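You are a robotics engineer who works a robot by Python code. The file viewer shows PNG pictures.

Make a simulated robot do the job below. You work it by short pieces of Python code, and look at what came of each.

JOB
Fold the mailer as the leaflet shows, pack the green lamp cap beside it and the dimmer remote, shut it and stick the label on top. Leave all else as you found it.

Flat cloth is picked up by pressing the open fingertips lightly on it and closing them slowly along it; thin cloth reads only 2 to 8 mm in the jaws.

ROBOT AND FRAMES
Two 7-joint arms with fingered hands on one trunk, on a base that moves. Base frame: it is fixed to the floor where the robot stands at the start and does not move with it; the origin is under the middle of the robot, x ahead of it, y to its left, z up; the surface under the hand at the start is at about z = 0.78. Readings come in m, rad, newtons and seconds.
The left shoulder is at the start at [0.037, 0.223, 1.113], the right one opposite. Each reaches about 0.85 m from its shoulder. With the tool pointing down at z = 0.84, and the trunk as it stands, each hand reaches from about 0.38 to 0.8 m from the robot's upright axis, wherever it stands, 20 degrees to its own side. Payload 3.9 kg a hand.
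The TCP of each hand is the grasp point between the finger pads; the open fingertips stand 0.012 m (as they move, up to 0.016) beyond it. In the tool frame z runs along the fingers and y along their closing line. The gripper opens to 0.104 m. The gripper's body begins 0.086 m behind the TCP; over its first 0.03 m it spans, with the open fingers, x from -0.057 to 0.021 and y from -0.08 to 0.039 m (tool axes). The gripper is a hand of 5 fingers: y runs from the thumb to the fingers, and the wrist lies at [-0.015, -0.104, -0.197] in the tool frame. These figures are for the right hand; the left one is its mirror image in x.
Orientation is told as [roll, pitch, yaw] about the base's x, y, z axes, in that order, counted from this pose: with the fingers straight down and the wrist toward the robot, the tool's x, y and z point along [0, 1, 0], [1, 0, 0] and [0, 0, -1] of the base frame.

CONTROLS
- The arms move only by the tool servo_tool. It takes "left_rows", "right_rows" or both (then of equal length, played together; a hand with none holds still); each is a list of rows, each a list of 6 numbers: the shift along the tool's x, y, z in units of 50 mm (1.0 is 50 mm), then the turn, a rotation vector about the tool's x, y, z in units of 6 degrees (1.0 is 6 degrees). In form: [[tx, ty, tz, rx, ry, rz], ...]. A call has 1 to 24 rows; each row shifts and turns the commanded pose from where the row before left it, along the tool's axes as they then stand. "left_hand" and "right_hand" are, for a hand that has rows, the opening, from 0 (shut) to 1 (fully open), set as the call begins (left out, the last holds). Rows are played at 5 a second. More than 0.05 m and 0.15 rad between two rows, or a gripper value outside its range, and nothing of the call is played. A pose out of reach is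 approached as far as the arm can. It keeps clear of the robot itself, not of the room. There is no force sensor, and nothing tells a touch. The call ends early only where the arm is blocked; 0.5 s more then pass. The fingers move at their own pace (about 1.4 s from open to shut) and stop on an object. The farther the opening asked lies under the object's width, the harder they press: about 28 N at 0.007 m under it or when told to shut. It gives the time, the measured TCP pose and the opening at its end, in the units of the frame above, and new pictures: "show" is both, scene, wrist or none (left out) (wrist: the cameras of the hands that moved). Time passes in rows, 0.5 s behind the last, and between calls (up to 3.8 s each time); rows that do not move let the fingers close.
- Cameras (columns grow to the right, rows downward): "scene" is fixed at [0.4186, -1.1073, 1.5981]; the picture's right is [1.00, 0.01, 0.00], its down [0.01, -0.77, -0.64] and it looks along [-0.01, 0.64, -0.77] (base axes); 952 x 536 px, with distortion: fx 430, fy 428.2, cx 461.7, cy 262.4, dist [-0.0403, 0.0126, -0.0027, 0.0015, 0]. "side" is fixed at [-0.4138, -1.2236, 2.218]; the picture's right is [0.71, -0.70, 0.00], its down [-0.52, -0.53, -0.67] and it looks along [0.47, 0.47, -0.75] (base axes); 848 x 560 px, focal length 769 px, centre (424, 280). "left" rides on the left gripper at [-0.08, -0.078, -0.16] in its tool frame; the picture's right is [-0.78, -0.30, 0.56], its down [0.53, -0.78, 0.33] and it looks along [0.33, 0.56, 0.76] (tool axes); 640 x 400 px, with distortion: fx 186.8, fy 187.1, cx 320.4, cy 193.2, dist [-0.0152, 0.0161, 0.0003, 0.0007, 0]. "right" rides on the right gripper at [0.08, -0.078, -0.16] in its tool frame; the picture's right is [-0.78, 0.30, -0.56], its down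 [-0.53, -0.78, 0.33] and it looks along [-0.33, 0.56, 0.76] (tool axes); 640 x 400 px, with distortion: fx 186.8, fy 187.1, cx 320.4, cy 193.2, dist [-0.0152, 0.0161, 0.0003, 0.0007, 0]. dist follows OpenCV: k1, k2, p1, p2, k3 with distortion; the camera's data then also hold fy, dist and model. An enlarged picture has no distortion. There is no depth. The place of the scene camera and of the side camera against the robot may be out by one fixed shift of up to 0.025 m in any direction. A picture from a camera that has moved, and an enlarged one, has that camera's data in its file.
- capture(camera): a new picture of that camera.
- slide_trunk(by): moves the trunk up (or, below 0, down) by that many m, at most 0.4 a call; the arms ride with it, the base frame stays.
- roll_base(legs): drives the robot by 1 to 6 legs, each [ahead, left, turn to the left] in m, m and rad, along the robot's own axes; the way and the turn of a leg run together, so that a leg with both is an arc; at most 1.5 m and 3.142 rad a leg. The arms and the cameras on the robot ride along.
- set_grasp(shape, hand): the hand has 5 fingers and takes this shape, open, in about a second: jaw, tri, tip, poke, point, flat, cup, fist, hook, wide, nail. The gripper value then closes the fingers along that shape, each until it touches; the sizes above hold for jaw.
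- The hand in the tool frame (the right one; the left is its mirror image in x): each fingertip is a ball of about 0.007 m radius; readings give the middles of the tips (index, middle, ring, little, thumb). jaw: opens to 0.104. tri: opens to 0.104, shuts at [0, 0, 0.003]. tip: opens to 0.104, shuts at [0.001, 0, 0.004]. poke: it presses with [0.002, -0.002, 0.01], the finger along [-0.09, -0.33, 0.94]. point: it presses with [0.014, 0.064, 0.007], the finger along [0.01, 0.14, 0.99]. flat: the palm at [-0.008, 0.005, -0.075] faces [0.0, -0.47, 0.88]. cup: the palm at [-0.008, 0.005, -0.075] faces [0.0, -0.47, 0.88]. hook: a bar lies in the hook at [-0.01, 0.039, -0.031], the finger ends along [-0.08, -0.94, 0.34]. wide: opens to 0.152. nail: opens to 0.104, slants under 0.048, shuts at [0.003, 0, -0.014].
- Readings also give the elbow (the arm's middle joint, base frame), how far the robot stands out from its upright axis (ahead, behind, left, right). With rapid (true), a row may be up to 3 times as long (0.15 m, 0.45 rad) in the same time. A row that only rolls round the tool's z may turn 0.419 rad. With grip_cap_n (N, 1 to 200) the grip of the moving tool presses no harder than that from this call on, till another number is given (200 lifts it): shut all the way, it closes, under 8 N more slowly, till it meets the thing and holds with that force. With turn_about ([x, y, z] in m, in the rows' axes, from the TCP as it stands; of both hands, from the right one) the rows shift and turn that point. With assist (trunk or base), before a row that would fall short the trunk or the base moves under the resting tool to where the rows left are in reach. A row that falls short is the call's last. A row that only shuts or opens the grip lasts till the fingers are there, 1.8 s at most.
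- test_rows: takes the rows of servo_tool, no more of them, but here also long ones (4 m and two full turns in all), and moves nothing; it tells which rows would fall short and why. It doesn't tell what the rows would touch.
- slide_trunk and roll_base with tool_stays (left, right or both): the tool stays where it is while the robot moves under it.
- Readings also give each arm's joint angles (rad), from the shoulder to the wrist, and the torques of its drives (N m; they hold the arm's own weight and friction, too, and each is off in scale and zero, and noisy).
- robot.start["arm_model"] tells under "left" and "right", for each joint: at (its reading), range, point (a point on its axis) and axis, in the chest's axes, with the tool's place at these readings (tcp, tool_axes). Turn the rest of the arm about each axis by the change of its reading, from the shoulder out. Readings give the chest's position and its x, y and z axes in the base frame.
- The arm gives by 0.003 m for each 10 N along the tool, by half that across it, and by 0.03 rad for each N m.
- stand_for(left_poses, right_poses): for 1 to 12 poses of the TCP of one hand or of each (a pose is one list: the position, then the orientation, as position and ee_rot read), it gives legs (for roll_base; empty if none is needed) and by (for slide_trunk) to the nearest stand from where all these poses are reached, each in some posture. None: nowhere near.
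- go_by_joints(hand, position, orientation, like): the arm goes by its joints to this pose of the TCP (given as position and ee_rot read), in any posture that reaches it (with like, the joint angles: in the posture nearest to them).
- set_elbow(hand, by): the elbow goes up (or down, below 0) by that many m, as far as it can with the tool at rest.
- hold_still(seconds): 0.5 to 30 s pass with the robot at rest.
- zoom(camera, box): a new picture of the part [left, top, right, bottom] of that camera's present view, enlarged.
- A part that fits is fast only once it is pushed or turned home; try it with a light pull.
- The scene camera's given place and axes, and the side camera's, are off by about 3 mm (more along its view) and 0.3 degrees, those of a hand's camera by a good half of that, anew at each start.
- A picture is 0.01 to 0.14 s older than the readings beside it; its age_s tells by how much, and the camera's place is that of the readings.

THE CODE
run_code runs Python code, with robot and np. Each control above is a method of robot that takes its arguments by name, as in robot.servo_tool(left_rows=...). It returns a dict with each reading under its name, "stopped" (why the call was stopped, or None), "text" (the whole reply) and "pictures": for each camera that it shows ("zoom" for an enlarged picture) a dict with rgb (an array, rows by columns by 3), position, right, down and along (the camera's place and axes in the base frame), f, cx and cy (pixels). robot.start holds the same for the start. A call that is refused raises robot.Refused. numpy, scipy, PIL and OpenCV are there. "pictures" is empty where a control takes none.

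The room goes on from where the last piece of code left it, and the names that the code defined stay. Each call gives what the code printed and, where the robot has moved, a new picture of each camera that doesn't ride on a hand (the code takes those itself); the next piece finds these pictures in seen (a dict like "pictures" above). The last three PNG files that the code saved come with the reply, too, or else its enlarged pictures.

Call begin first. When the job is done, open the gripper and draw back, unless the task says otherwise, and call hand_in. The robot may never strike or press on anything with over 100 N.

Request:
begin()

```text
The code runs in /workdir/runs/start0.
time_s: 0.0
left_position: [0.5032, -0.0136, 0.9245]
left_ee_rot: [0.002, 0.001, -0.001]
left_width: 0.1034
left_shape: jaw
left_fingertips: [[-0.006, 0.0579, 0.0028], [0.0108, 0.0588, 0.0035], [0.0283, 0.06, -0.0003], [0.0428, 0.0569, -0.0184], [0.0001, -0.059, 0.0017]]
left_joint angles: [0.911, -0.099, -0.651, 1.799, 0.03, -1.997, 0.672]
left_joint torques: [14.11, -3.84, 2.93, 4.3, -0.14, 0.55, 0.1]
left_elbow: [0.285, 0.1799, 0.9032]
right_position: [0.3993, -0.3708, 0.9534]
right_ee_rot: [0.001, 0.002, 0.001]
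right_width: 0.1038
right_shape: jaw
right_fingertips: [[0.0051, 0.0582, 0.0025], [-0.0109, 0.0596, 0.0042], [-0.0279, 0.059, 0.0001], [-0.0431, 0.057, -0.0182], [0.0002, -0.0591, 0.0022]]
right_joint angles: [0.284, 1.869, -0.218, 2.26, -1.817, 0.873, -2.327]
right_joint torques: [6.26, 12.65, 7.66, 0.79, -0.56, -0.66, -0.01]
right_elbow: [0.037, -0.5357, 1.2067]
trunk travel left (down, up): [-0.232, 0.16]
robot x, y, heading: [-0.0028, -0.0033, -0.002]
stands out: [0.579, 0.402, 0.28, 0.617]
chest position: [-0.0021, -0.0023, 1.1169]
chest axes: [[0.9957, 0.0002, -0.0929], [0.0, 1.0, 0.0022], [0.0929, -0.0022, 0.9957]]
at 0 s; pictures: scene, side
```

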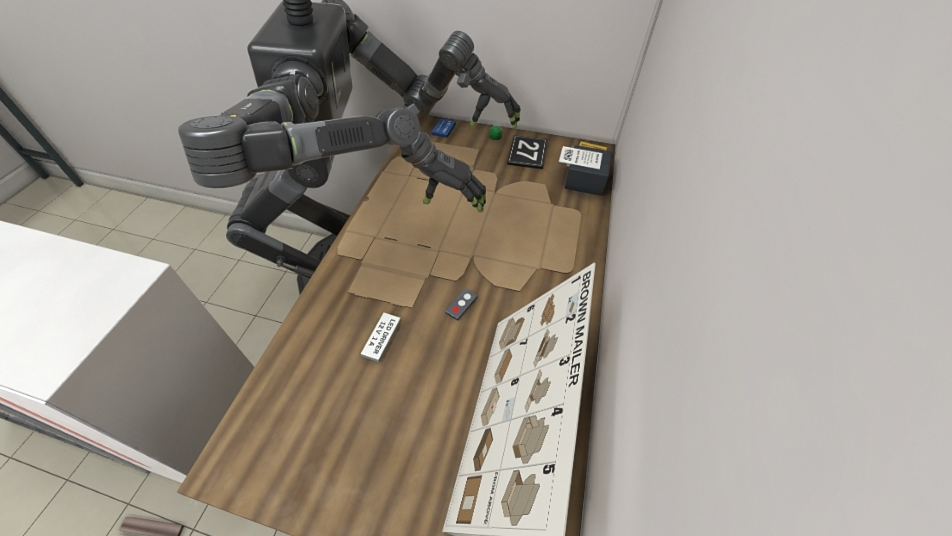

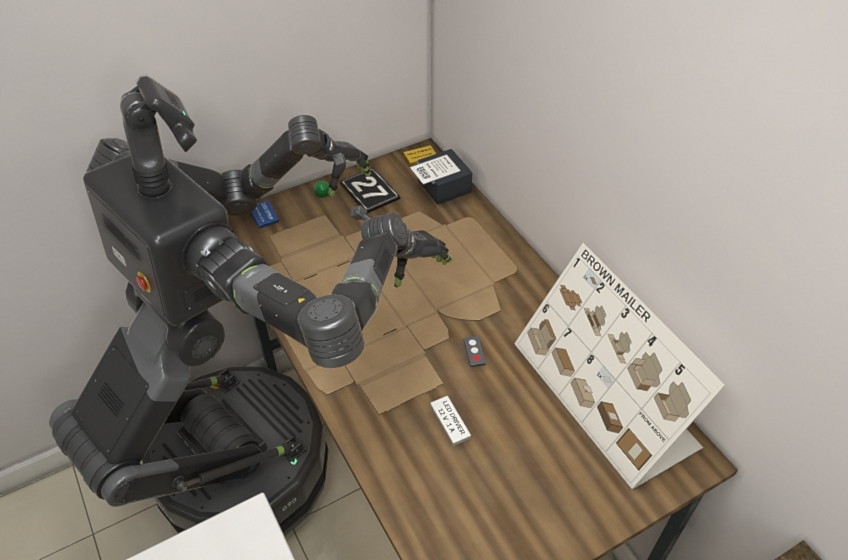

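```python
from PIL import Image
import cv2
def save(p,name):
    Image.fromarray(p['rgb'].astype(np.uint8)).save(name)
z=robot.zoom(camera='side',box=[500,230,740,500])
print(z['text']); print(z['pictures']['zoom']['rgb'].shape)
save(z['pictures']['zoom'],'a.png')
z=robot.zoom(camera='scene',box=[430,250,620,536])
save(z['pictures']['zoom'],'b.png')
print(robot.start.keys())
```

```text
2.07 times; it has an f, cx and cy of its own
(560, 848, 3)
dict_keys(['stopped', 'text', 'time_s', 'left_position', 'left_ee_rot', 'left_width', 'left_shape', 'left_fingertips', 'left_joint angles', 'left_joint torques', 'left_elbow', 'right_position', 'right_ee_rot', 'right_width', 'right_shape', 'right_fingertips', 'right_joint angles', 'right_joint torques', 'right_elbow', 'trunk travel left (down, up)', 'robot x, y, heading', 'stands out', 'chest position', 'chest axes', 'pictures', 'arm_model'])
at 0 s; pictures: a.png, b.png
```

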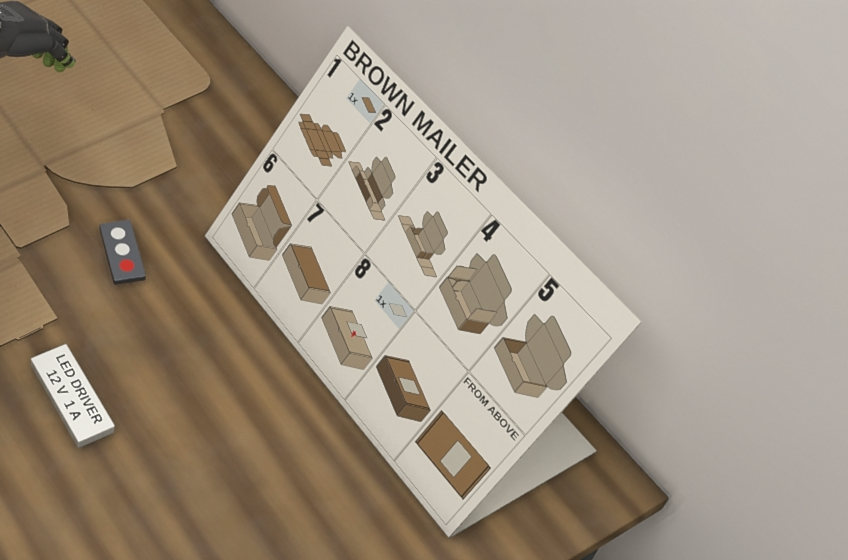

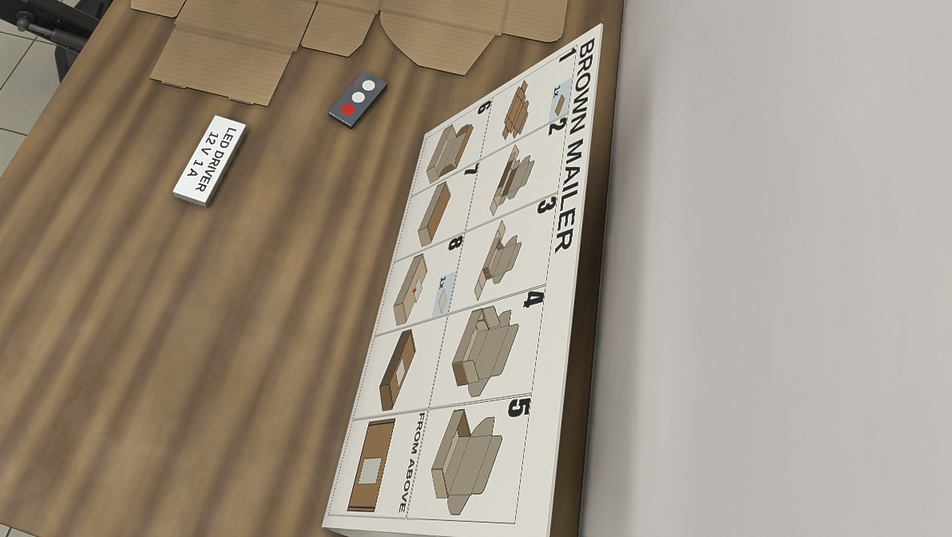

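```python
def proj(p,X):
    X=np.atleast_2d(np.array(X,float))-np.array(p['position'])
    x=X@np.array(p['right']); y=X@np.array(p['down']); z=X@np.array(p['along'])
    x=x/z;y=y/z
    d=p.get('dist')
    if d is not None:
        k1,k2,p1,p2,k3=d
        r2=x*x+y*y
        f=1+k1*r2+k2*r2**2+k3*r2**3
        x,y=x*f+2*p1*x*y+p2*(r2+2*x*x), y*f+p1*(r2+2*y*y)+2*p2*x*y
    return np.stack([p['f']*x+p['cx'],p.get('fy',p['f'])*y+p['cy']],1)
def ray(p,uv):
    uv=np.atleast_2d(np.array(uv,float))
    d=p.get('dist')
    K=np.array([[p['f'],0,p['cx']],[0,p.get('fy',p['f']),p['cy']],[0,0,1]])
    if d is not None:
        xy=cv2.undistortPointsIter(uv.reshape(-1,1,2),K,np.array(d,float),None,None,(3,50,1e-9)).reshape(-1,2)
    else:
        xy=(uv-[p['cx'],p['cy']])/[K[0,0],K[1,1]]
    r=xy[:,:1]*np.array(p['right'])+xy[:,1:]*np.array(p['down'])+np.array(p['along'])
    return r/np.linalg.norm(r,axis=1,keepdims=True)
def onz(p,uv,z):
    r=ray(p,uv); o=np.array(p['position'])
    return o+r*((z-o[2])/r[:,2:3])
def tri(*obs):
    A=np.zeros((3,3));b=np.zeros(3)
    for p,uv in obs:
        r=ray(p,uv)[0];M=np.eye(3)-np.outer(r,r);A+=M;b+=M@np.array(p['position'])
    X=np.linalg.solve(A,b)
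    return X,[np.linalg.norm(np.cross(X-np.array(p['position']),ray(p,uv)[0])) for p,uv in obs]
S=robot.start['pictures']
print({k:(v if k!='rgb' else v.shape) for k,v in S['scene'].items()})
print({k:(v if k!='rgb' else v.shape) for k,v in S['side'].items()})
cs=[tri((S['scene'],a),(S['side'],b)) for a,b in [((595,263),(583,243)),((499,324),(515,344)),((444,531),(633,488))]]
print(cs)
```

```text
{'position': array([ 0.4186, -1.1073,  1.5981]), 'right': array([0.9999, 0.0108, 0.    ]), 'down': array([ 0.0083, -0.7719, -0.6357]), 'along': array([-0.0069,  0.6357, -0.7719]), 'f': 430.0, 'cx': 461.7, 'cy': 262.4, 'fy': 428.2, 'dist': array([-0.0403,  0.0126, -0.0027,  0.0015,  0.    ]), 'model': 'radial', 'age_s': 0.046, 'rgb': (536, 952, 3)}
{'position': array([-0.4138, -1.2236,  2.218 ]), 'right': array([ 0.7122, -0.7019,  0.    ]), 'down': array([-0.5235, -0.5311, -0.6662]), 'along': array([ 0.4677,  0.4745, -0.7457]), 'f': 769.3, 'cx': 424.0, 'cy': 280.0, 'age_s': 0.05, 'rgb': (560, 848, 3)}
[(array([ 0.64176029, -0.63971843,  1.03682447]), [np.float64(0.0038058375678350644), np.float64(0.0038058375678352335)]), (array([ 0.49688068, -0.60419426,  0.77899451]), [np.float64(0.004245156661152064), np.float64(0.004245156661151958)]), (array([ 0.38822   , -1.00875802,  0.78904184]), [np.float64(0.0015562275544315255), np.float64(0.00155622755443193)])]
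at 0 s; pictures: none, as the robot has not moved
```

```python
TL=cs[0][0];BL=cs[1][0];BR=cs[2][0]
def rect(cam,O,U,V,u0,u1,v0,v1,W,H,base=None):
    P=S[cam] if base is None else base
    c=np.array([O+U*u+V*v for u in (u0,u1) for v in (v0,v1)])
    uv=proj(P,c)
    box=[max(0,uv[:,0].min()-3),max(0,uv[:,1].min()-3),min(P['rgb'].shape[1],uv[:,0].max()+3),min(P['rgb'].shape[0],uv[:,1].max()+3)]
    z=robot.zoom(camera=cam,box=[int(b) for b in box])['pictures']['zoom']
    uu,vv=np.meshgrid(np.linspace(u0,u1,W),np.linspace(v0,v1,H))
    X=O+uu.reshape(-1,1)*U+vv.reshape(-1,1)*V
    m=proj(z,X).astype(np.float32).reshape(H,W,2)
    return cv2.remap(z['rgb'].astype(np.uint8),m[...,0],m[...,1],cv2.INTER_CUBIC)
U=BR-BL;V=BL-TL
def panel(i,j,cam='side'):
    return rect(cam,TL,U,V,i*0.19+0.02-0.02,i*0.19+0.02+0.22,0.1+j*0.44,0.1+j*0.44+0.46,500,640)
ims=[panel(i,0) for i in range(5)]+[panel(i,1) for i in range(5)]
Image.fromarray(np.hstack(ims[:3])).save('a.png')
Image.fromarray(np.hstack(ims[3:6])).save('b.png')
Image.fromarray(np.hstack(ims[6:])).save('c.png')
```

```text
at 0 s; pictures: a.png, b.png, c.png
```

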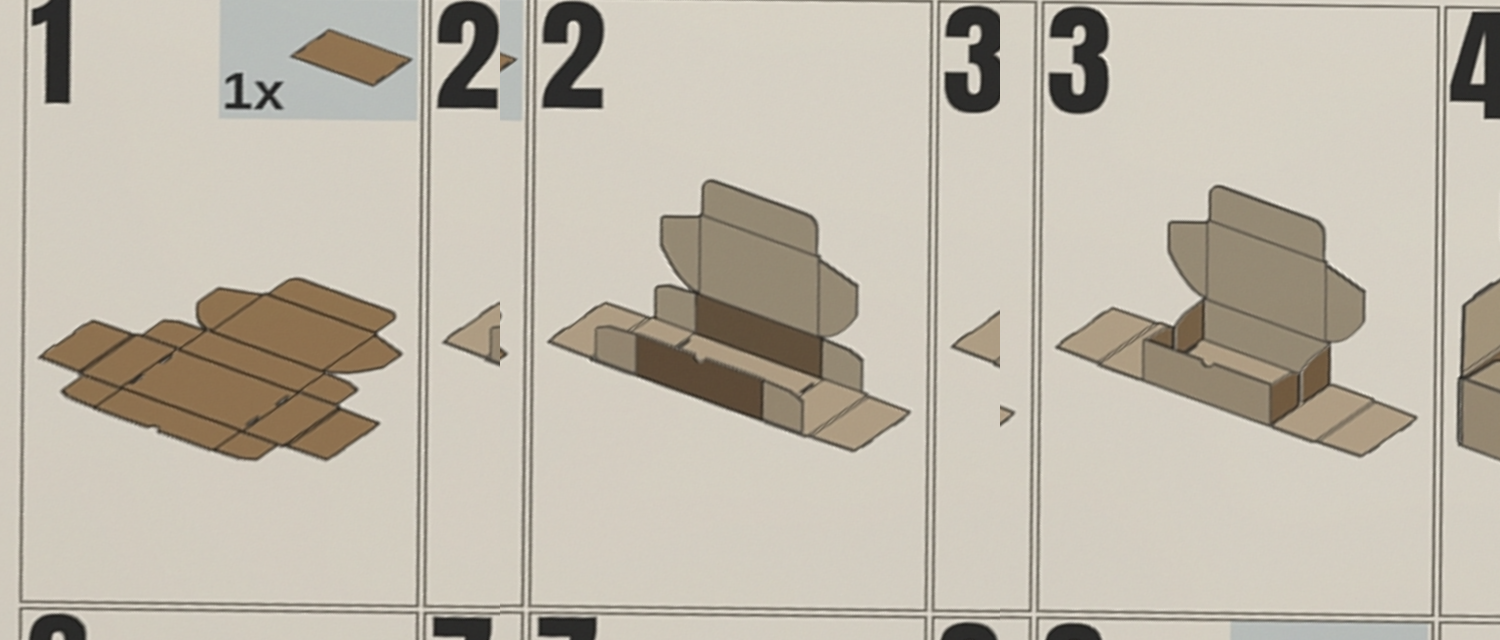

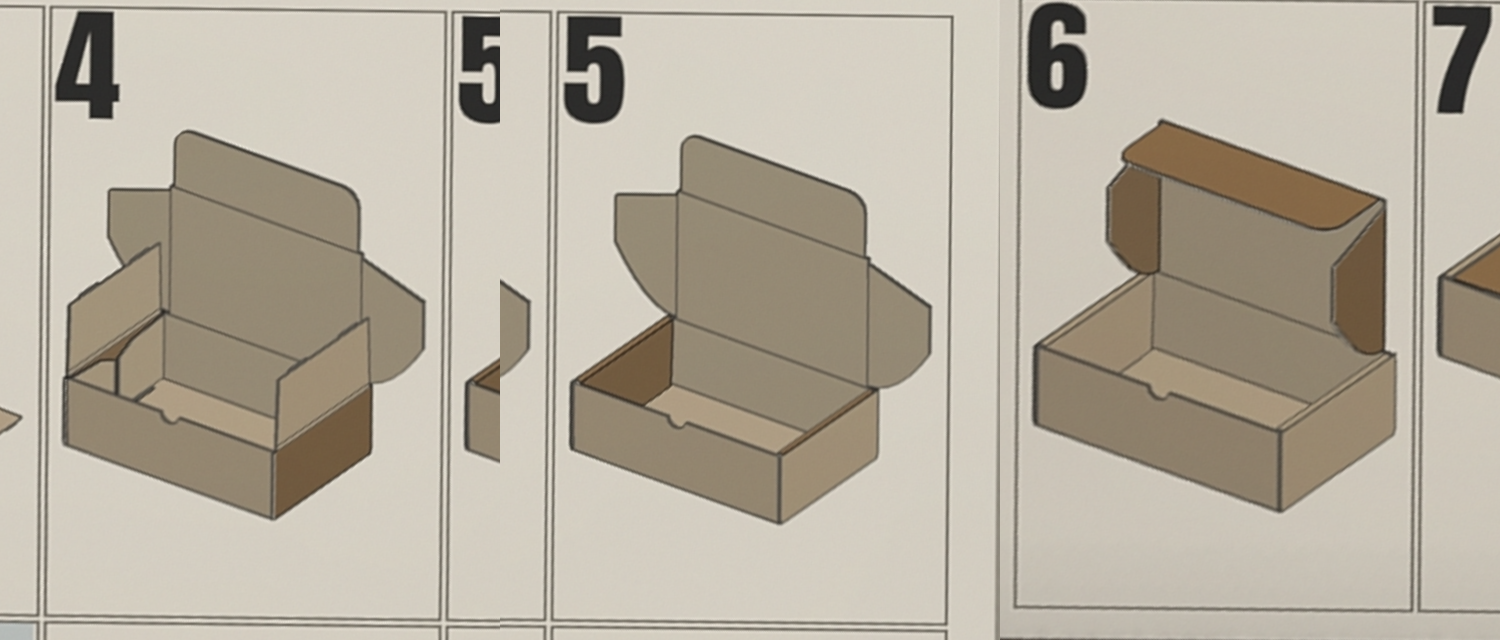

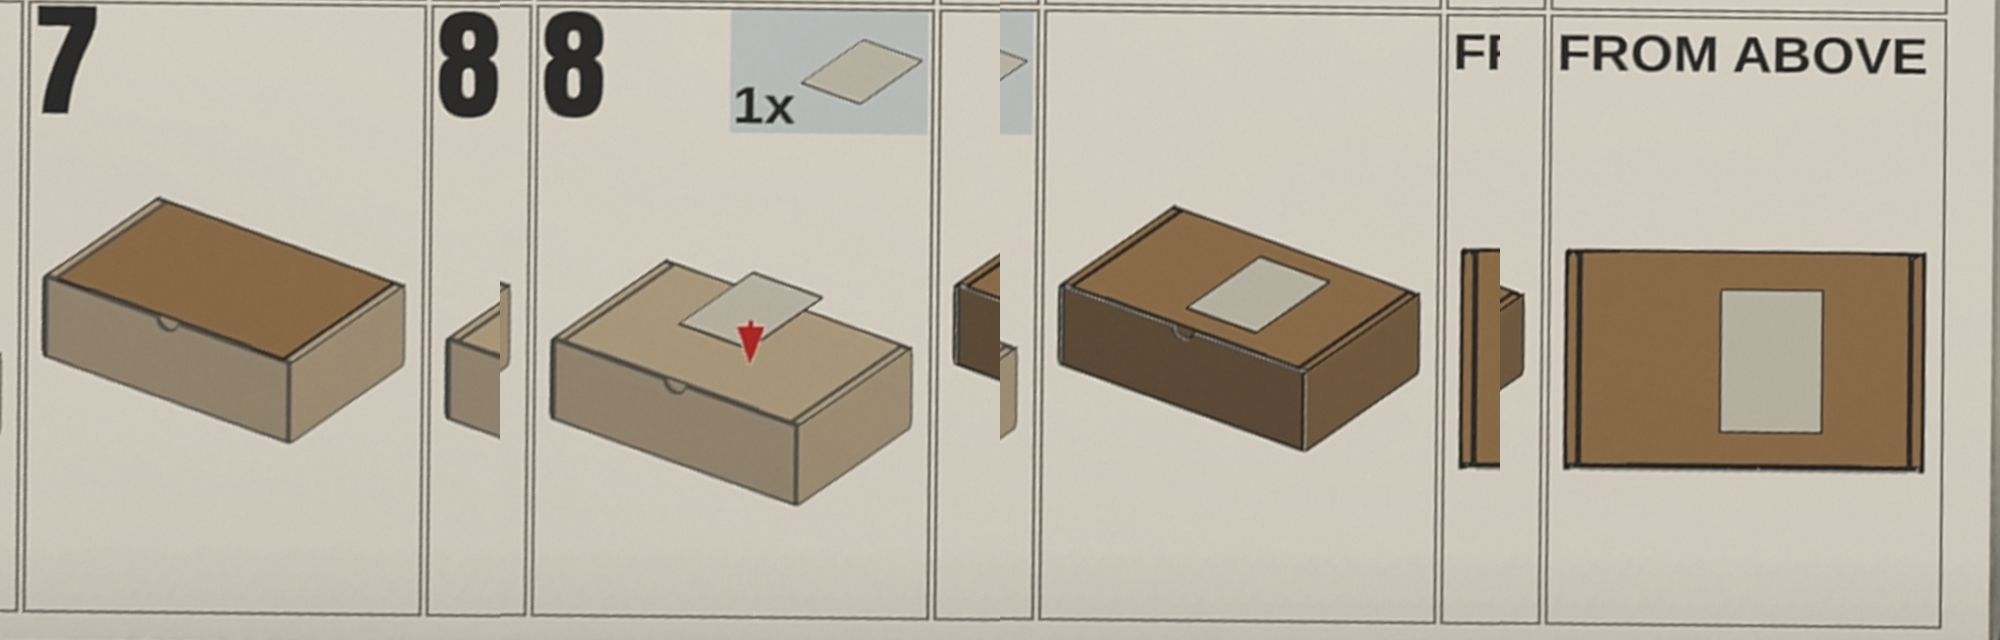

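```python
z=robot.zoom(camera='side',box=[240,120,490,260]);save(z['pictures']['zoom'],'a.png')
z=robot.zoom(camera='scene',box=[420,100,630,210]);save(z['pictures']['zoom'],'b.png')
z=robot.zoom(camera='scene',box=[320,140,600,330]);save(z['pictures']['zoom'],'c.png')
print(robot.start['arm_model'])
```

```text
{'left': {'at': [0.91071, -0.09913, -0.65188, 1.79961, 0.03002, -1.99683, 0.67125], 'range': [[-1.15192, 2.96706], [-0.40143, 2.56563], [-2.56563, 2.56563], [0.03491, 2.51327], [-2.86234, 2.86234], [-2.00713, 2.00713], [-3.00197, 3.00197]], 'point': [[0.0392, 0.1559, 0.0002], [0.0393, 0.2255, 0.0001], [0.1165, 0.2156, -0.0598], [0.3057, 0.1805, -0.1862], [0.3472, 0.1213, -0.1189], [0.3985, 0.0053, 0.043], [0.4355, 0.0052, 0.0023]], 'axis': [[-0.0002, -1.0, 0.0022], [0.6126, 0.0016, 0.7904], [-0.7865, 0.1004, 0.6094], [-0.4339, -0.7919, -0.4296], [-0.2496, 0.5638, -0.7873], [-0.4598, -0.7845, -0.4161], [-0.6729, 0.002, 0.7397]], 'slides': [False, False, False, False, False, False, False], 'tcp': [0.5207, -0.0102, -0.1437], 'tool_axes': [[-0.0004, 1.0, -0.0031], [0.9957, 0.0007, 0.0922], [0.0922, -0.003, -0.9957]]}, 'right': {'at': [0.28362, 1.8689, -0.21886, 2.26055, -1.81759, 0.87319, -2.32617], 'range': [[-1.15192, 2.96706], [-0.40143, 2.56563], [-2.56563, 2.56563], [0.03491, 2.51327], [-2.86234, 2.86234], [-2.00713, 2.00713], [-3.00197, 3.00197]], 'point': [[0.0392, -0.1511, 0.0009], [0.0392, -0.2206, 0.001], [0.0311, -0.3145, 0.0289], [0.032, -0.5349, 0.0956], [0.1228, -0.4964, 0.089], [0.2914, -0.3815, 0.0637], [0.3285, -0.3816, 0.023]], 'axis': [[-0.0002, -1.0, 0.0022], [-0.9598, -0.0004, -0.2805], [-0.0826, -0.9553, 0.2839], [-0.0532, 0.2887, 0.9559], [0.8202, 0.5586, -0.1231], [-0.5393, 0.6835, -0.492], [0.6731, -0.0013, -0.7396]], 'slides': [False, False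, False, False, False, False, False], 'tcp': [0.4137, -0.3669, -0.1231], 'tool_axes': [[-0.0012, 1.0, -0.0029], [0.9957, 0.0015, 0.0924], [0.0924, -0.0028, -0.9957]]}}
at 0 s; pictures: a.png, b.png, c.png
```

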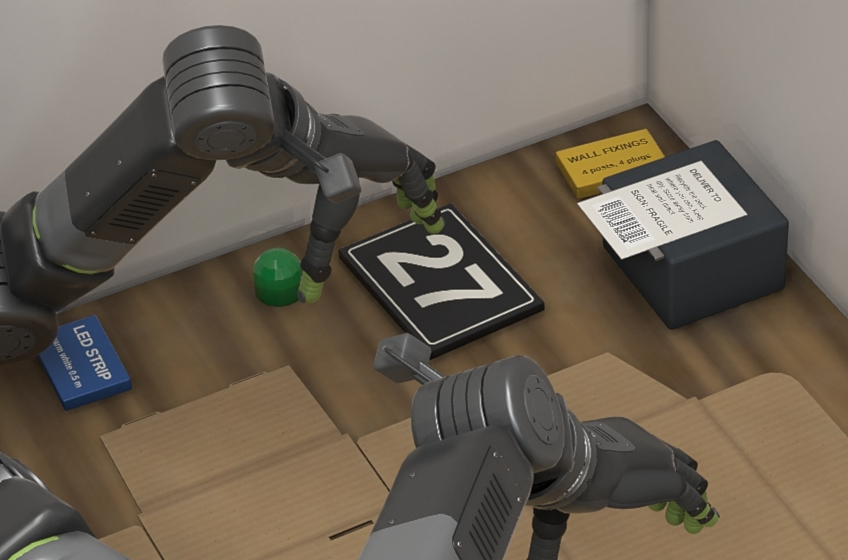

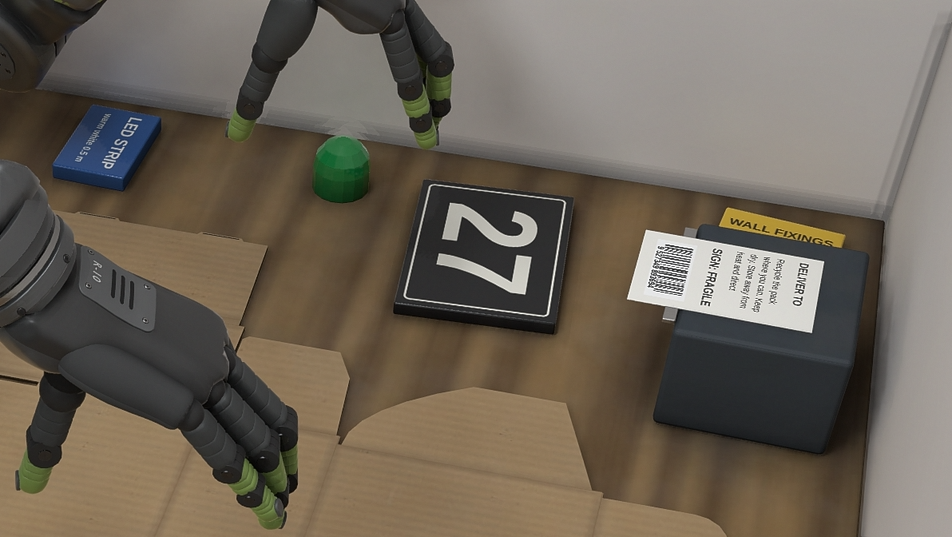

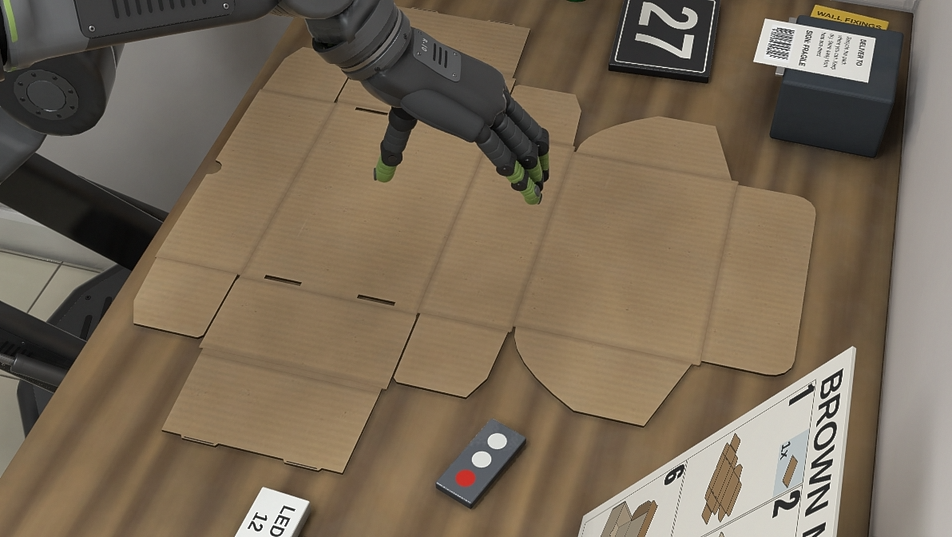

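```python
from scipy.spatial.transform import Rotation as Rot, Slerp
from PIL import ImageDraw
R0=np.array([[0,1,0],[1,0,0],[0,0,-1]],float).T
def Rof(rpy): return Rot.from_euler('xyz',rpy).as_matrix()@R0
def rpyof(R): return Rot.from_matrix(R@R0.T).as_euler('xyz')
def top(p,x0,x1,y0,y1,z=0.78,ppm=1500,grid=0.05):
    # picture: up=+x, left=+y
    W=int((y1-y0)*ppm);H=int((x1-x0)*ppm)
    yy,xx=np.meshgrid(y1-(np.arange(W)+.5)/ppm,x1-(np.arange(H)+.5)/ppm)
    X=np.stack([xx.ravel(),yy.ravel(),np.full(xx.size,z)],1)
    m=proj(p,X).astype(np.float32).reshape(H,W,2)
    im=Image.fromarray(cv2.remap(p['rgb'].astype(np.uint8),m[...,0],m[...,1],cv2.INTER_CUBIC))
    d=ImageDraw.Draw(im,'RGBA')
    if grid:
        for x in np.arange(np.ceil(x0/grid)*grid,x1,grid):
            d.line([(0,(x1-x)*ppm),(W,(x1-x)*ppm)],fill=(0,255,255,70));d.text((2,(x1-x)*ppm),'%.2f'%x,fill=(255,255,0,255))
        for y in np.arange(np.ceil(y0/grid)*grid,y1,grid):
            d.line([((y1-y)*ppm,0),((y1-y)*ppm,H)],fill=(0,255,255,70));d.text(((y1-y)*ppm,2),'%.2f'%y,fill=(255,255,0,255))
    return im
top(S['scene'],0.05,0.85,-0.75,0.35,ppm=1200).save('a.png')
pl=robot.capture(camera='left')['pictures']['left'];pr=robot.capture(camera='right')['pictures']['right']
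Image.fromarray(np.hstack([pl['rgb'],pr['rgb']])).save('b.png')
top(S['side'],0.05,0.85,-0.75,0.35,ppm=1200).save('c.png')
```

```text
at 0 s; pictures: a.png, b.png, c.png
```

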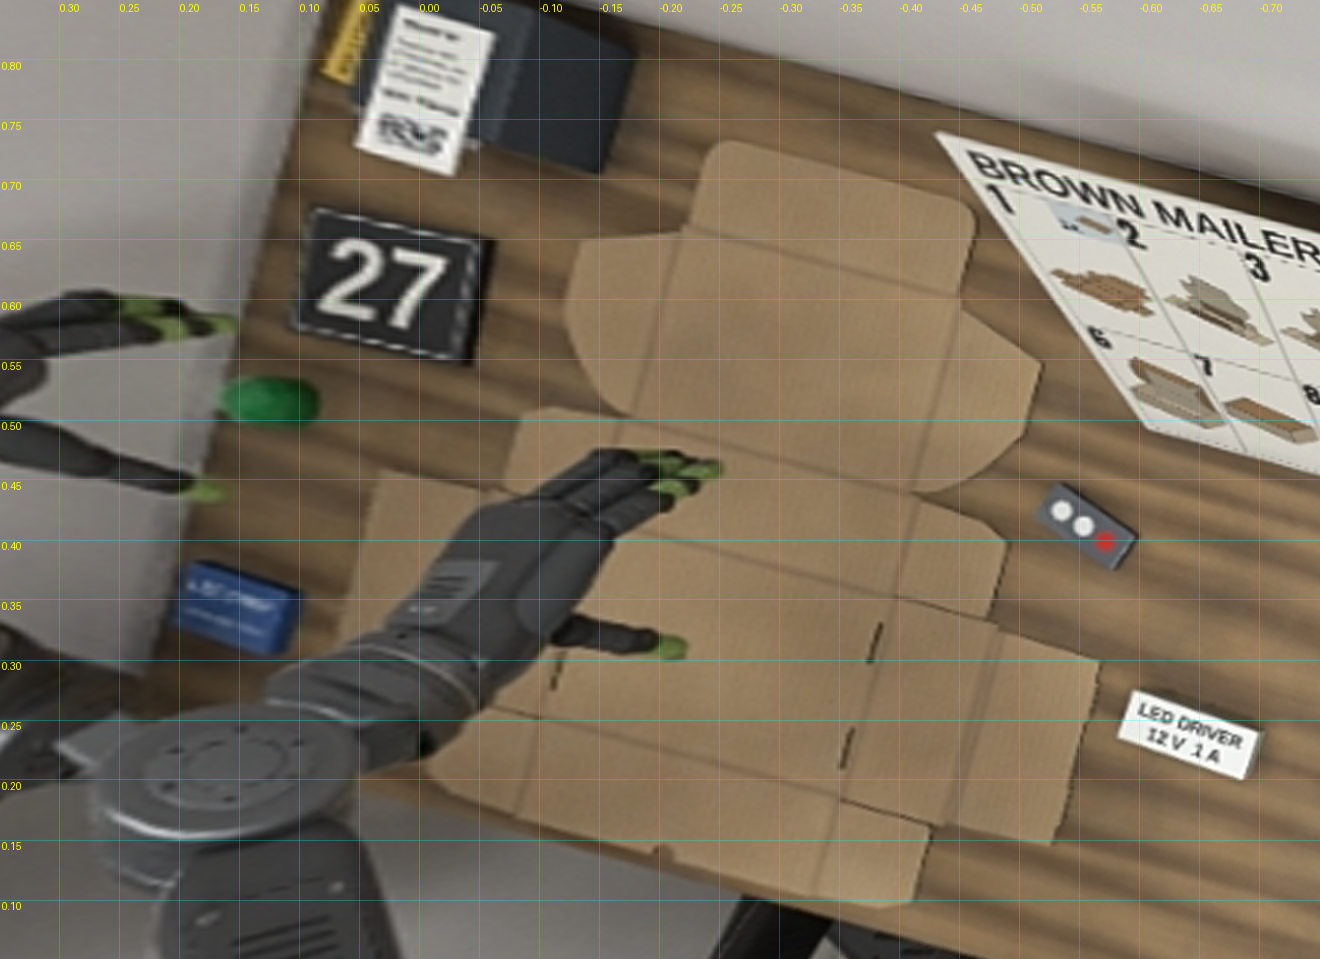

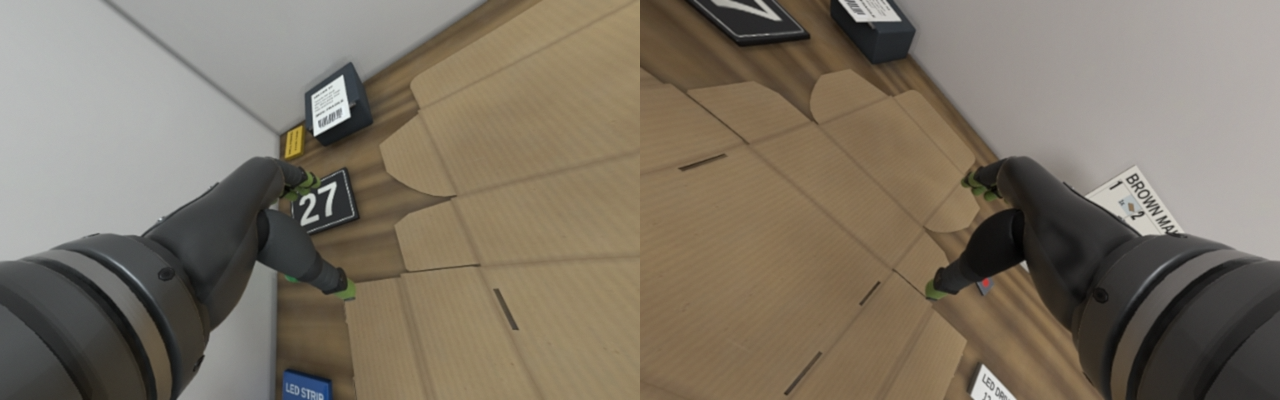

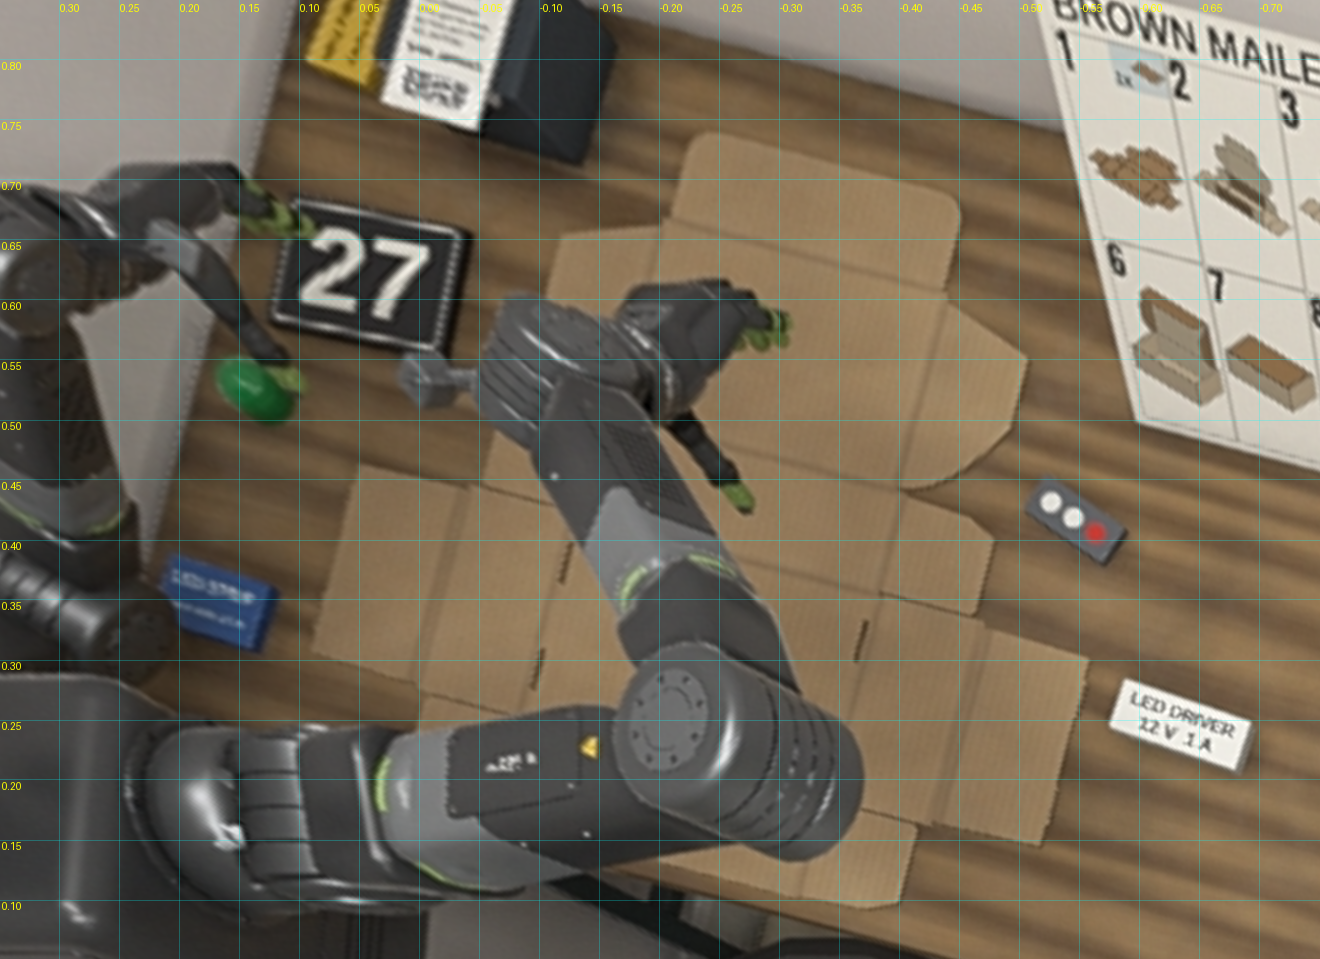

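```python
print('white corner',tri((S['scene'],(168,265)),(S['side'],(265,493))))
print('floor pts',onz(S['scene'],[(83,185),(40,177),(0,200),(60,178),(200,205)],0))
print('table corners',onz(S['scene'],[(178,492),(617,145),(440,118)],0.78), onz(S['side'],[(431,138),(737,470)],0.78))
ims=[]
for cam,box in [('right',[20,130,120,200]),('right',[195,265,265,320]),('right',[125,340,205,400]),('left',[470,275,550,345])]:
    z=robot.zoom(camera=cam,box=box)['pictures']['zoom'];ims.append(z)
Image.fromarray(np.vstack([np.hstack([ims[0]['rgb'],ims[1]['rgb']]),np.hstack([ims[2]['rgb'],ims[3]['rgb']])])).save('a.png')
z=robot.zoom(camera='scene',box=[330,225,480,315])['pictures']['zoom'];save(z,'b.png');zs1=z
z=robot.zoom(camera='side',box=[300,300,510,430])['pictures']['zoom'];save(z,'c.png');zd1=z
```

```text
white corner (array([-0.17431963, -0.57972317,  0.94422227]), [np.float64(0.002938101636671092), np.float64(0.0029381016366711817)])
floor pts [[-1.81221756  0.76431613  0.        ]
 [-2.12095274  0.834441    0.        ]
 [-2.22176458  0.62986148  0.        ]
 [-1.99149381  0.8263496   0.        ]
 [-1.04100034  0.60070747  0.        ]]
table corners [[-0.07816666 -0.96129508  0.78      ]
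 [ 0.90302372  0.06004732  0.78      ]
 [ 0.32978005  0.20838584  0.78      ]] [[ 0.90430549  0.08373471  0.78      ]
 [ 0.57859692 -1.13236177  0.78      ]]
at 0 s; pictures: a.png, b.png, c.png
```

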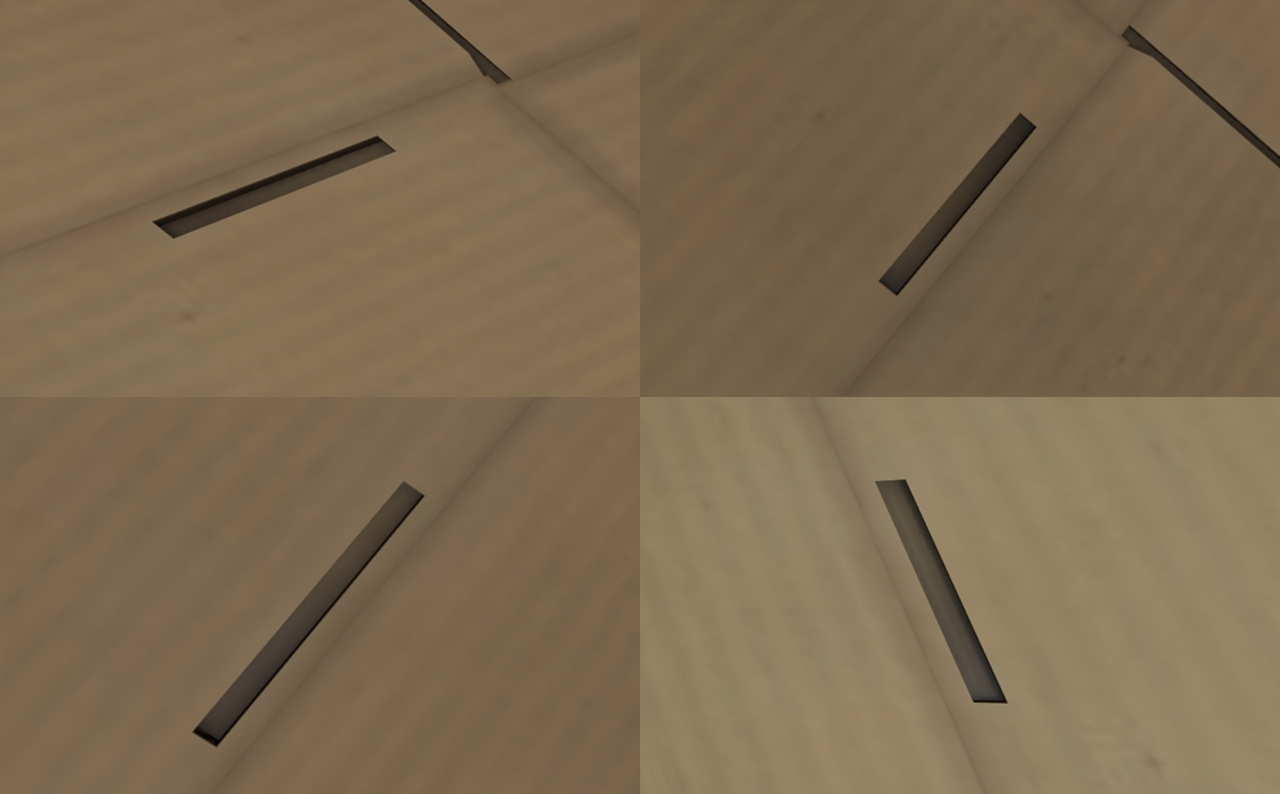

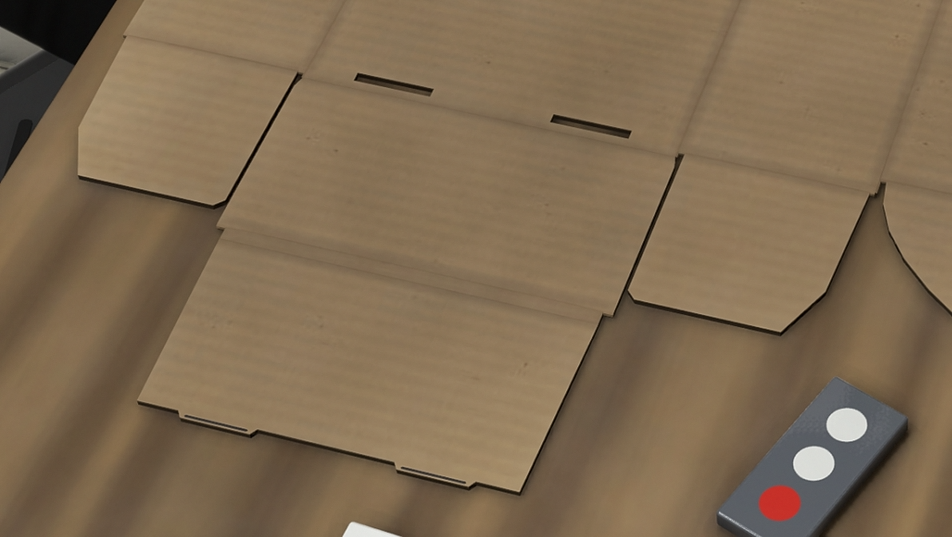

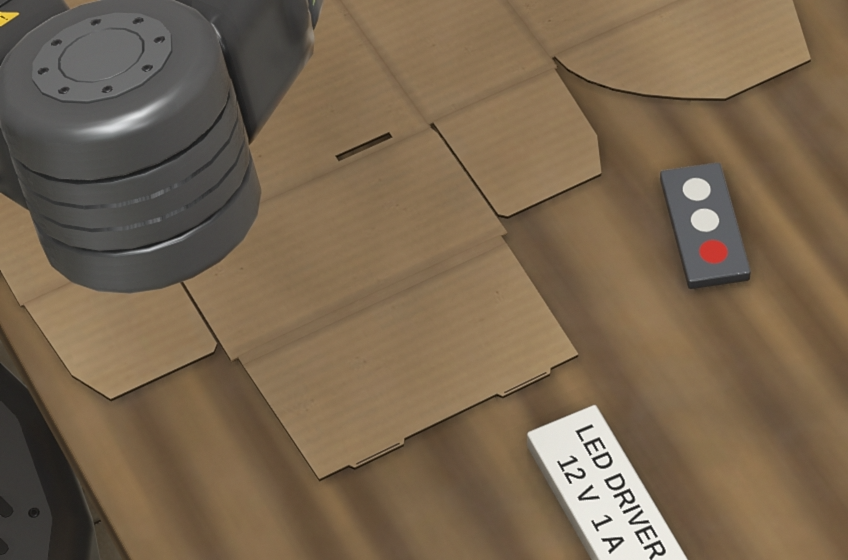

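```python
for a,b in [((378,136),(236,84)),((395,151),(265,83)),((174,238),(367,305)),((152,222),(334,305))]:
    print(tri((ims[0],a),(ims[3],b)))
for zz in (0.78,):
    print('RB slot',onz(ims[1],[(1020-640,113),(1035-640,127),(897-640,295),(879-640,281)],zz))
    print('RF slot',onz(ims[2],[(404,482-397),(424,496-397),(217,747-397),(193,732-397)],zz))
    print('scene',onz(zs1,[(632,131),(629,138),(551,122),(554,114),(434,89),(431,96),(354,80),(358,73)],zz))
    print('side',onz(zd1,[(388,132),(392,137),(339,161),(335,156)],zz))
```

```text
(array([ 0.40193727, -0.11723916,  0.79137446]), [np.float64(0.001383782035533221), np.float64(0.0013837820355333478)])
(array([ 0.40070833, -0.12140299,  0.79148851]), [np.float64(0.0013697635296332112), np.float64(0.0013697635296331028)])
(array([ 0.36691163, -0.1124686 ,  0.79129993]), [np.float64(0.0013826145738328386), np.float64(0.0013826145738328858)])
(array([ 0.36793039, -0.10809322,  0.79112765]), [np.float64(0.001423967269557587), np.float64(0.001423967269557642)])
RB slot [[ 0.3376843  -0.35889313  0.78      ]
 [ 0.3363618  -0.36314508  0.78      ]
 [ 0.30134689 -0.35408058  0.78      ]
 [ 0.3024839  -0.34966407  0.78      ]]
RF slot [[ 0.24754231 -0.33517968  0.78      ]
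 [ 0.24638434 -0.33957147  0.78      ]
 [ 0.2111889  -0.33037717  0.78      ]
 [ 0.21237779 -0.32581142  0.78      ]]
scene [[ 0.33279458 -0.38376264  0.78      ]
 [ 0.33173293 -0.38778261  0.78      ]
 [ 0.29757437 -0.37896165  0.78      ]
 [ 0.29851748 -0.37431945  0.78      ]
 [ 0.24508409 -0.3602597   0.78      ]
 [ 0.24421493 -0.36439235  0.78      ]
 [ 0.20953015 -0.35531354  0.78      ]
 [ 0.21075975 -0.35113197  0.78      ]]
side [[ 0.3329297  -0.37165478  0.78      ]
 [ 0.33205017 -0.37601978  0.78      ]
 [ 0.29787498 -0.36725475  0.78      ]
 [ 0.29870257 -0.36290624  0.78      ]]
at 0 s; pictures: none, as the robot has not moved
```

```python
ST=dict(robot.start)
def upd(r):
    for k,v in r.items():
        if k not in('pictures','text'): ST[k]=v
    return r
r=upd(robot.roll_base(legs=[[-0.155,-0.10,0],[0,0,-0.255]]))
print(r['text'])
```

```text
time_s: 2.5
left_position: [0.3299, -0.2396, 0.9244]
left_ee_rot: [0.004, 0.002, -0.252]
left_width: 0.1034
left_shape: jaw
left_fingertips: [[-0.006, 0.0579, 0.0028], [0.0108, 0.0588, 0.0035], [0.0283, 0.06, -0.0003], [0.0428, 0.0569, -0.0184], [0.0001, -0.059, 0.0017]]
left_joint angles: [0.911, -0.099, -0.653, 1.798, 0.03, -1.998, 0.67]
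left_joint torques: [13.95, -4.18, 2.92, 4.3, -0.14, 0.61, 0.13]
left_elbow: [0.1641, 0.0002, 0.9029]
right_position: [0.14, -0.5593, 0.9535]
right_ee_rot: [0.006, 0.001, -0.248]
right_width: 0.1036
right_shape: jaw
right_fingertips: [[0.0051, 0.0582, 0.0025], [-0.0109, 0.0596, 0.0042], [-0.0279, 0.059, 0.0001], [-0.0431, 0.057, -0.0182], [0.0002, -0.0591, 0.0022]]
right_joint angles: [0.284, 1.869, -0.22, 2.26, -1.815, 0.873, -2.327]
right_joint torques: [5.52, 12.01, 8.31, 0.46, -0.4, -0.6, -0.06]
right_elbow: [-0.2493, -0.6315, 1.2081]
trunk travel left (down, up): [-0.232, 0.16]
robot x, y, heading: [-0.1528, -0.1008, -0.25]
stands out: [0.58, 0.402, 0.28, 0.616]
chest position: [-0.1562, -0.1042, 1.1163]
chest axes: [[0.9642, -0.2482, -0.0932], [0.2495, 0.9684, 0.0021], [0.0897, -0.0253, 0.9956]]
at 2 s; pictures: scene, side
```

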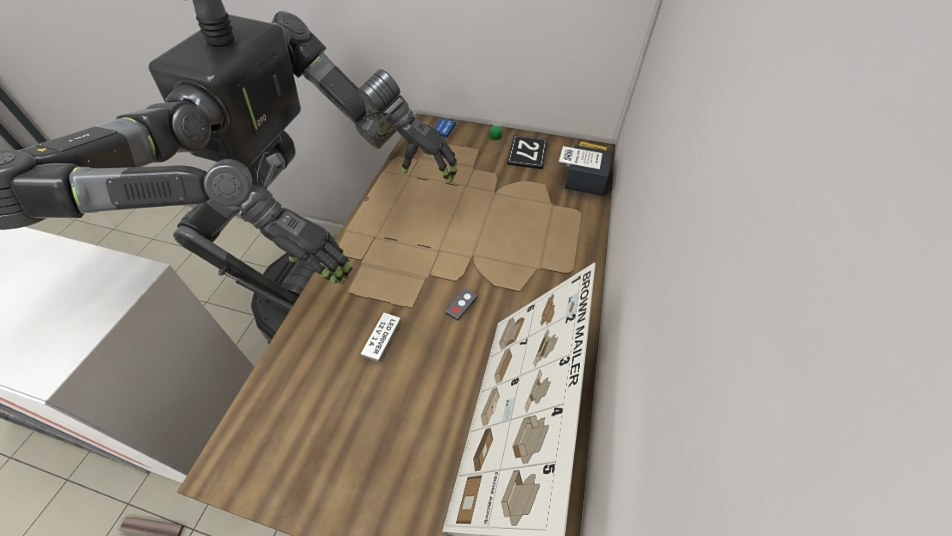

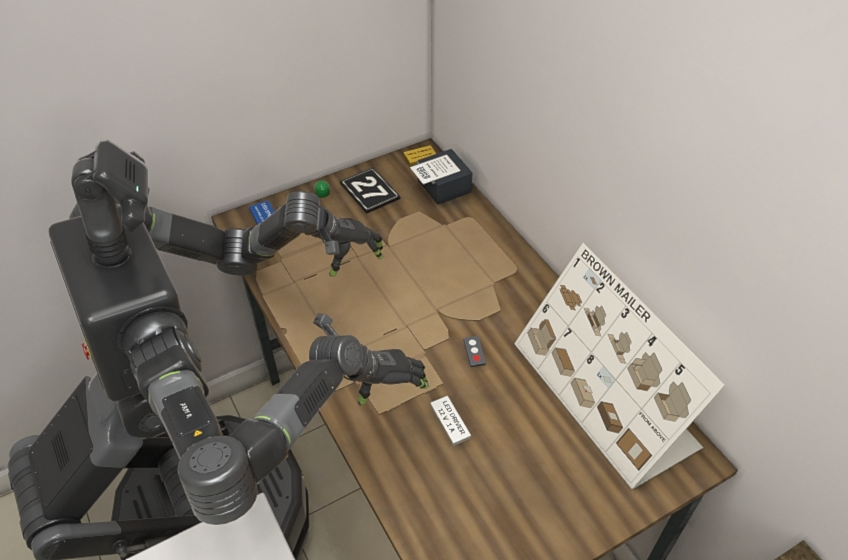

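```python
def pose(h): return np.array(ST[h+'_position'],float),Rof(ST[h+'_ee_rot'])
def tips(h):
    p,R=pose(h); return p+np.array(ST[h+'_fingertips'])@R.T
def zoomat(cam,X,half=30,asp=1.6):
    P=dict(S[cam]) if cam in S else robot.capture(camera=cam)['pictures'][cam]
    uv=proj(P,X)[0]
    H,W=P['rgb'].shape[:2]
    hw=half*W/H
    b=[int(max(0,uv[0]-hw)),int(max(0,uv[1]-half)),int(min(W,uv[0]+hw)),int(min(H,uv[1]+half))]
    return robot.zoom(camera=cam,box=b)['pictures']['zoom']
def mark(p,X,col=(255,0,0),r=3,im=None):
    if im is None: im=Image.fromarray(p['rgb'].astype(np.uint8))
    d=ImageDraw.Draw(im)
    for u,v in proj(p,X): d.ellipse([u-r,v-r,u+r,v+r],outline=col)
    return im
Z={}
rows=[]
for cam in('scene','side'):
    row=[]
    for h in('left','right'):
        z=zoomat(cam,pose(h)[0],40);Z[cam,h]=z
        row.append(np.array(mark(z,tips(h))))
        print(cam,h,proj(z,tips(h)).round(0).tolist())
    Image.fromarray(np.hstack(row)).save(cam+'.png')
```

```text
scene left [[624.0, 316.0], [639.0, 290.0], [654.0, 254.0], [656.0, 191.0], [333.0, 252.0]]
scene right [[669.0, 301.0], [652.0, 346.0], [623.0, 381.0], [580.0, 381.0], [304.0, 236.0]]
side left [[594.0, 236.0], [573.0, 205.0], [552.0, 164.0], [521.0, 103.0], [269.0, 351.0]]
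side right [[597.0, 189.0], [629.0, 230.0], [657.0, 266.0], [678.0, 271.0], [243.0, 374.0]]
at 2 s; pictures: scene.png, side.png
```

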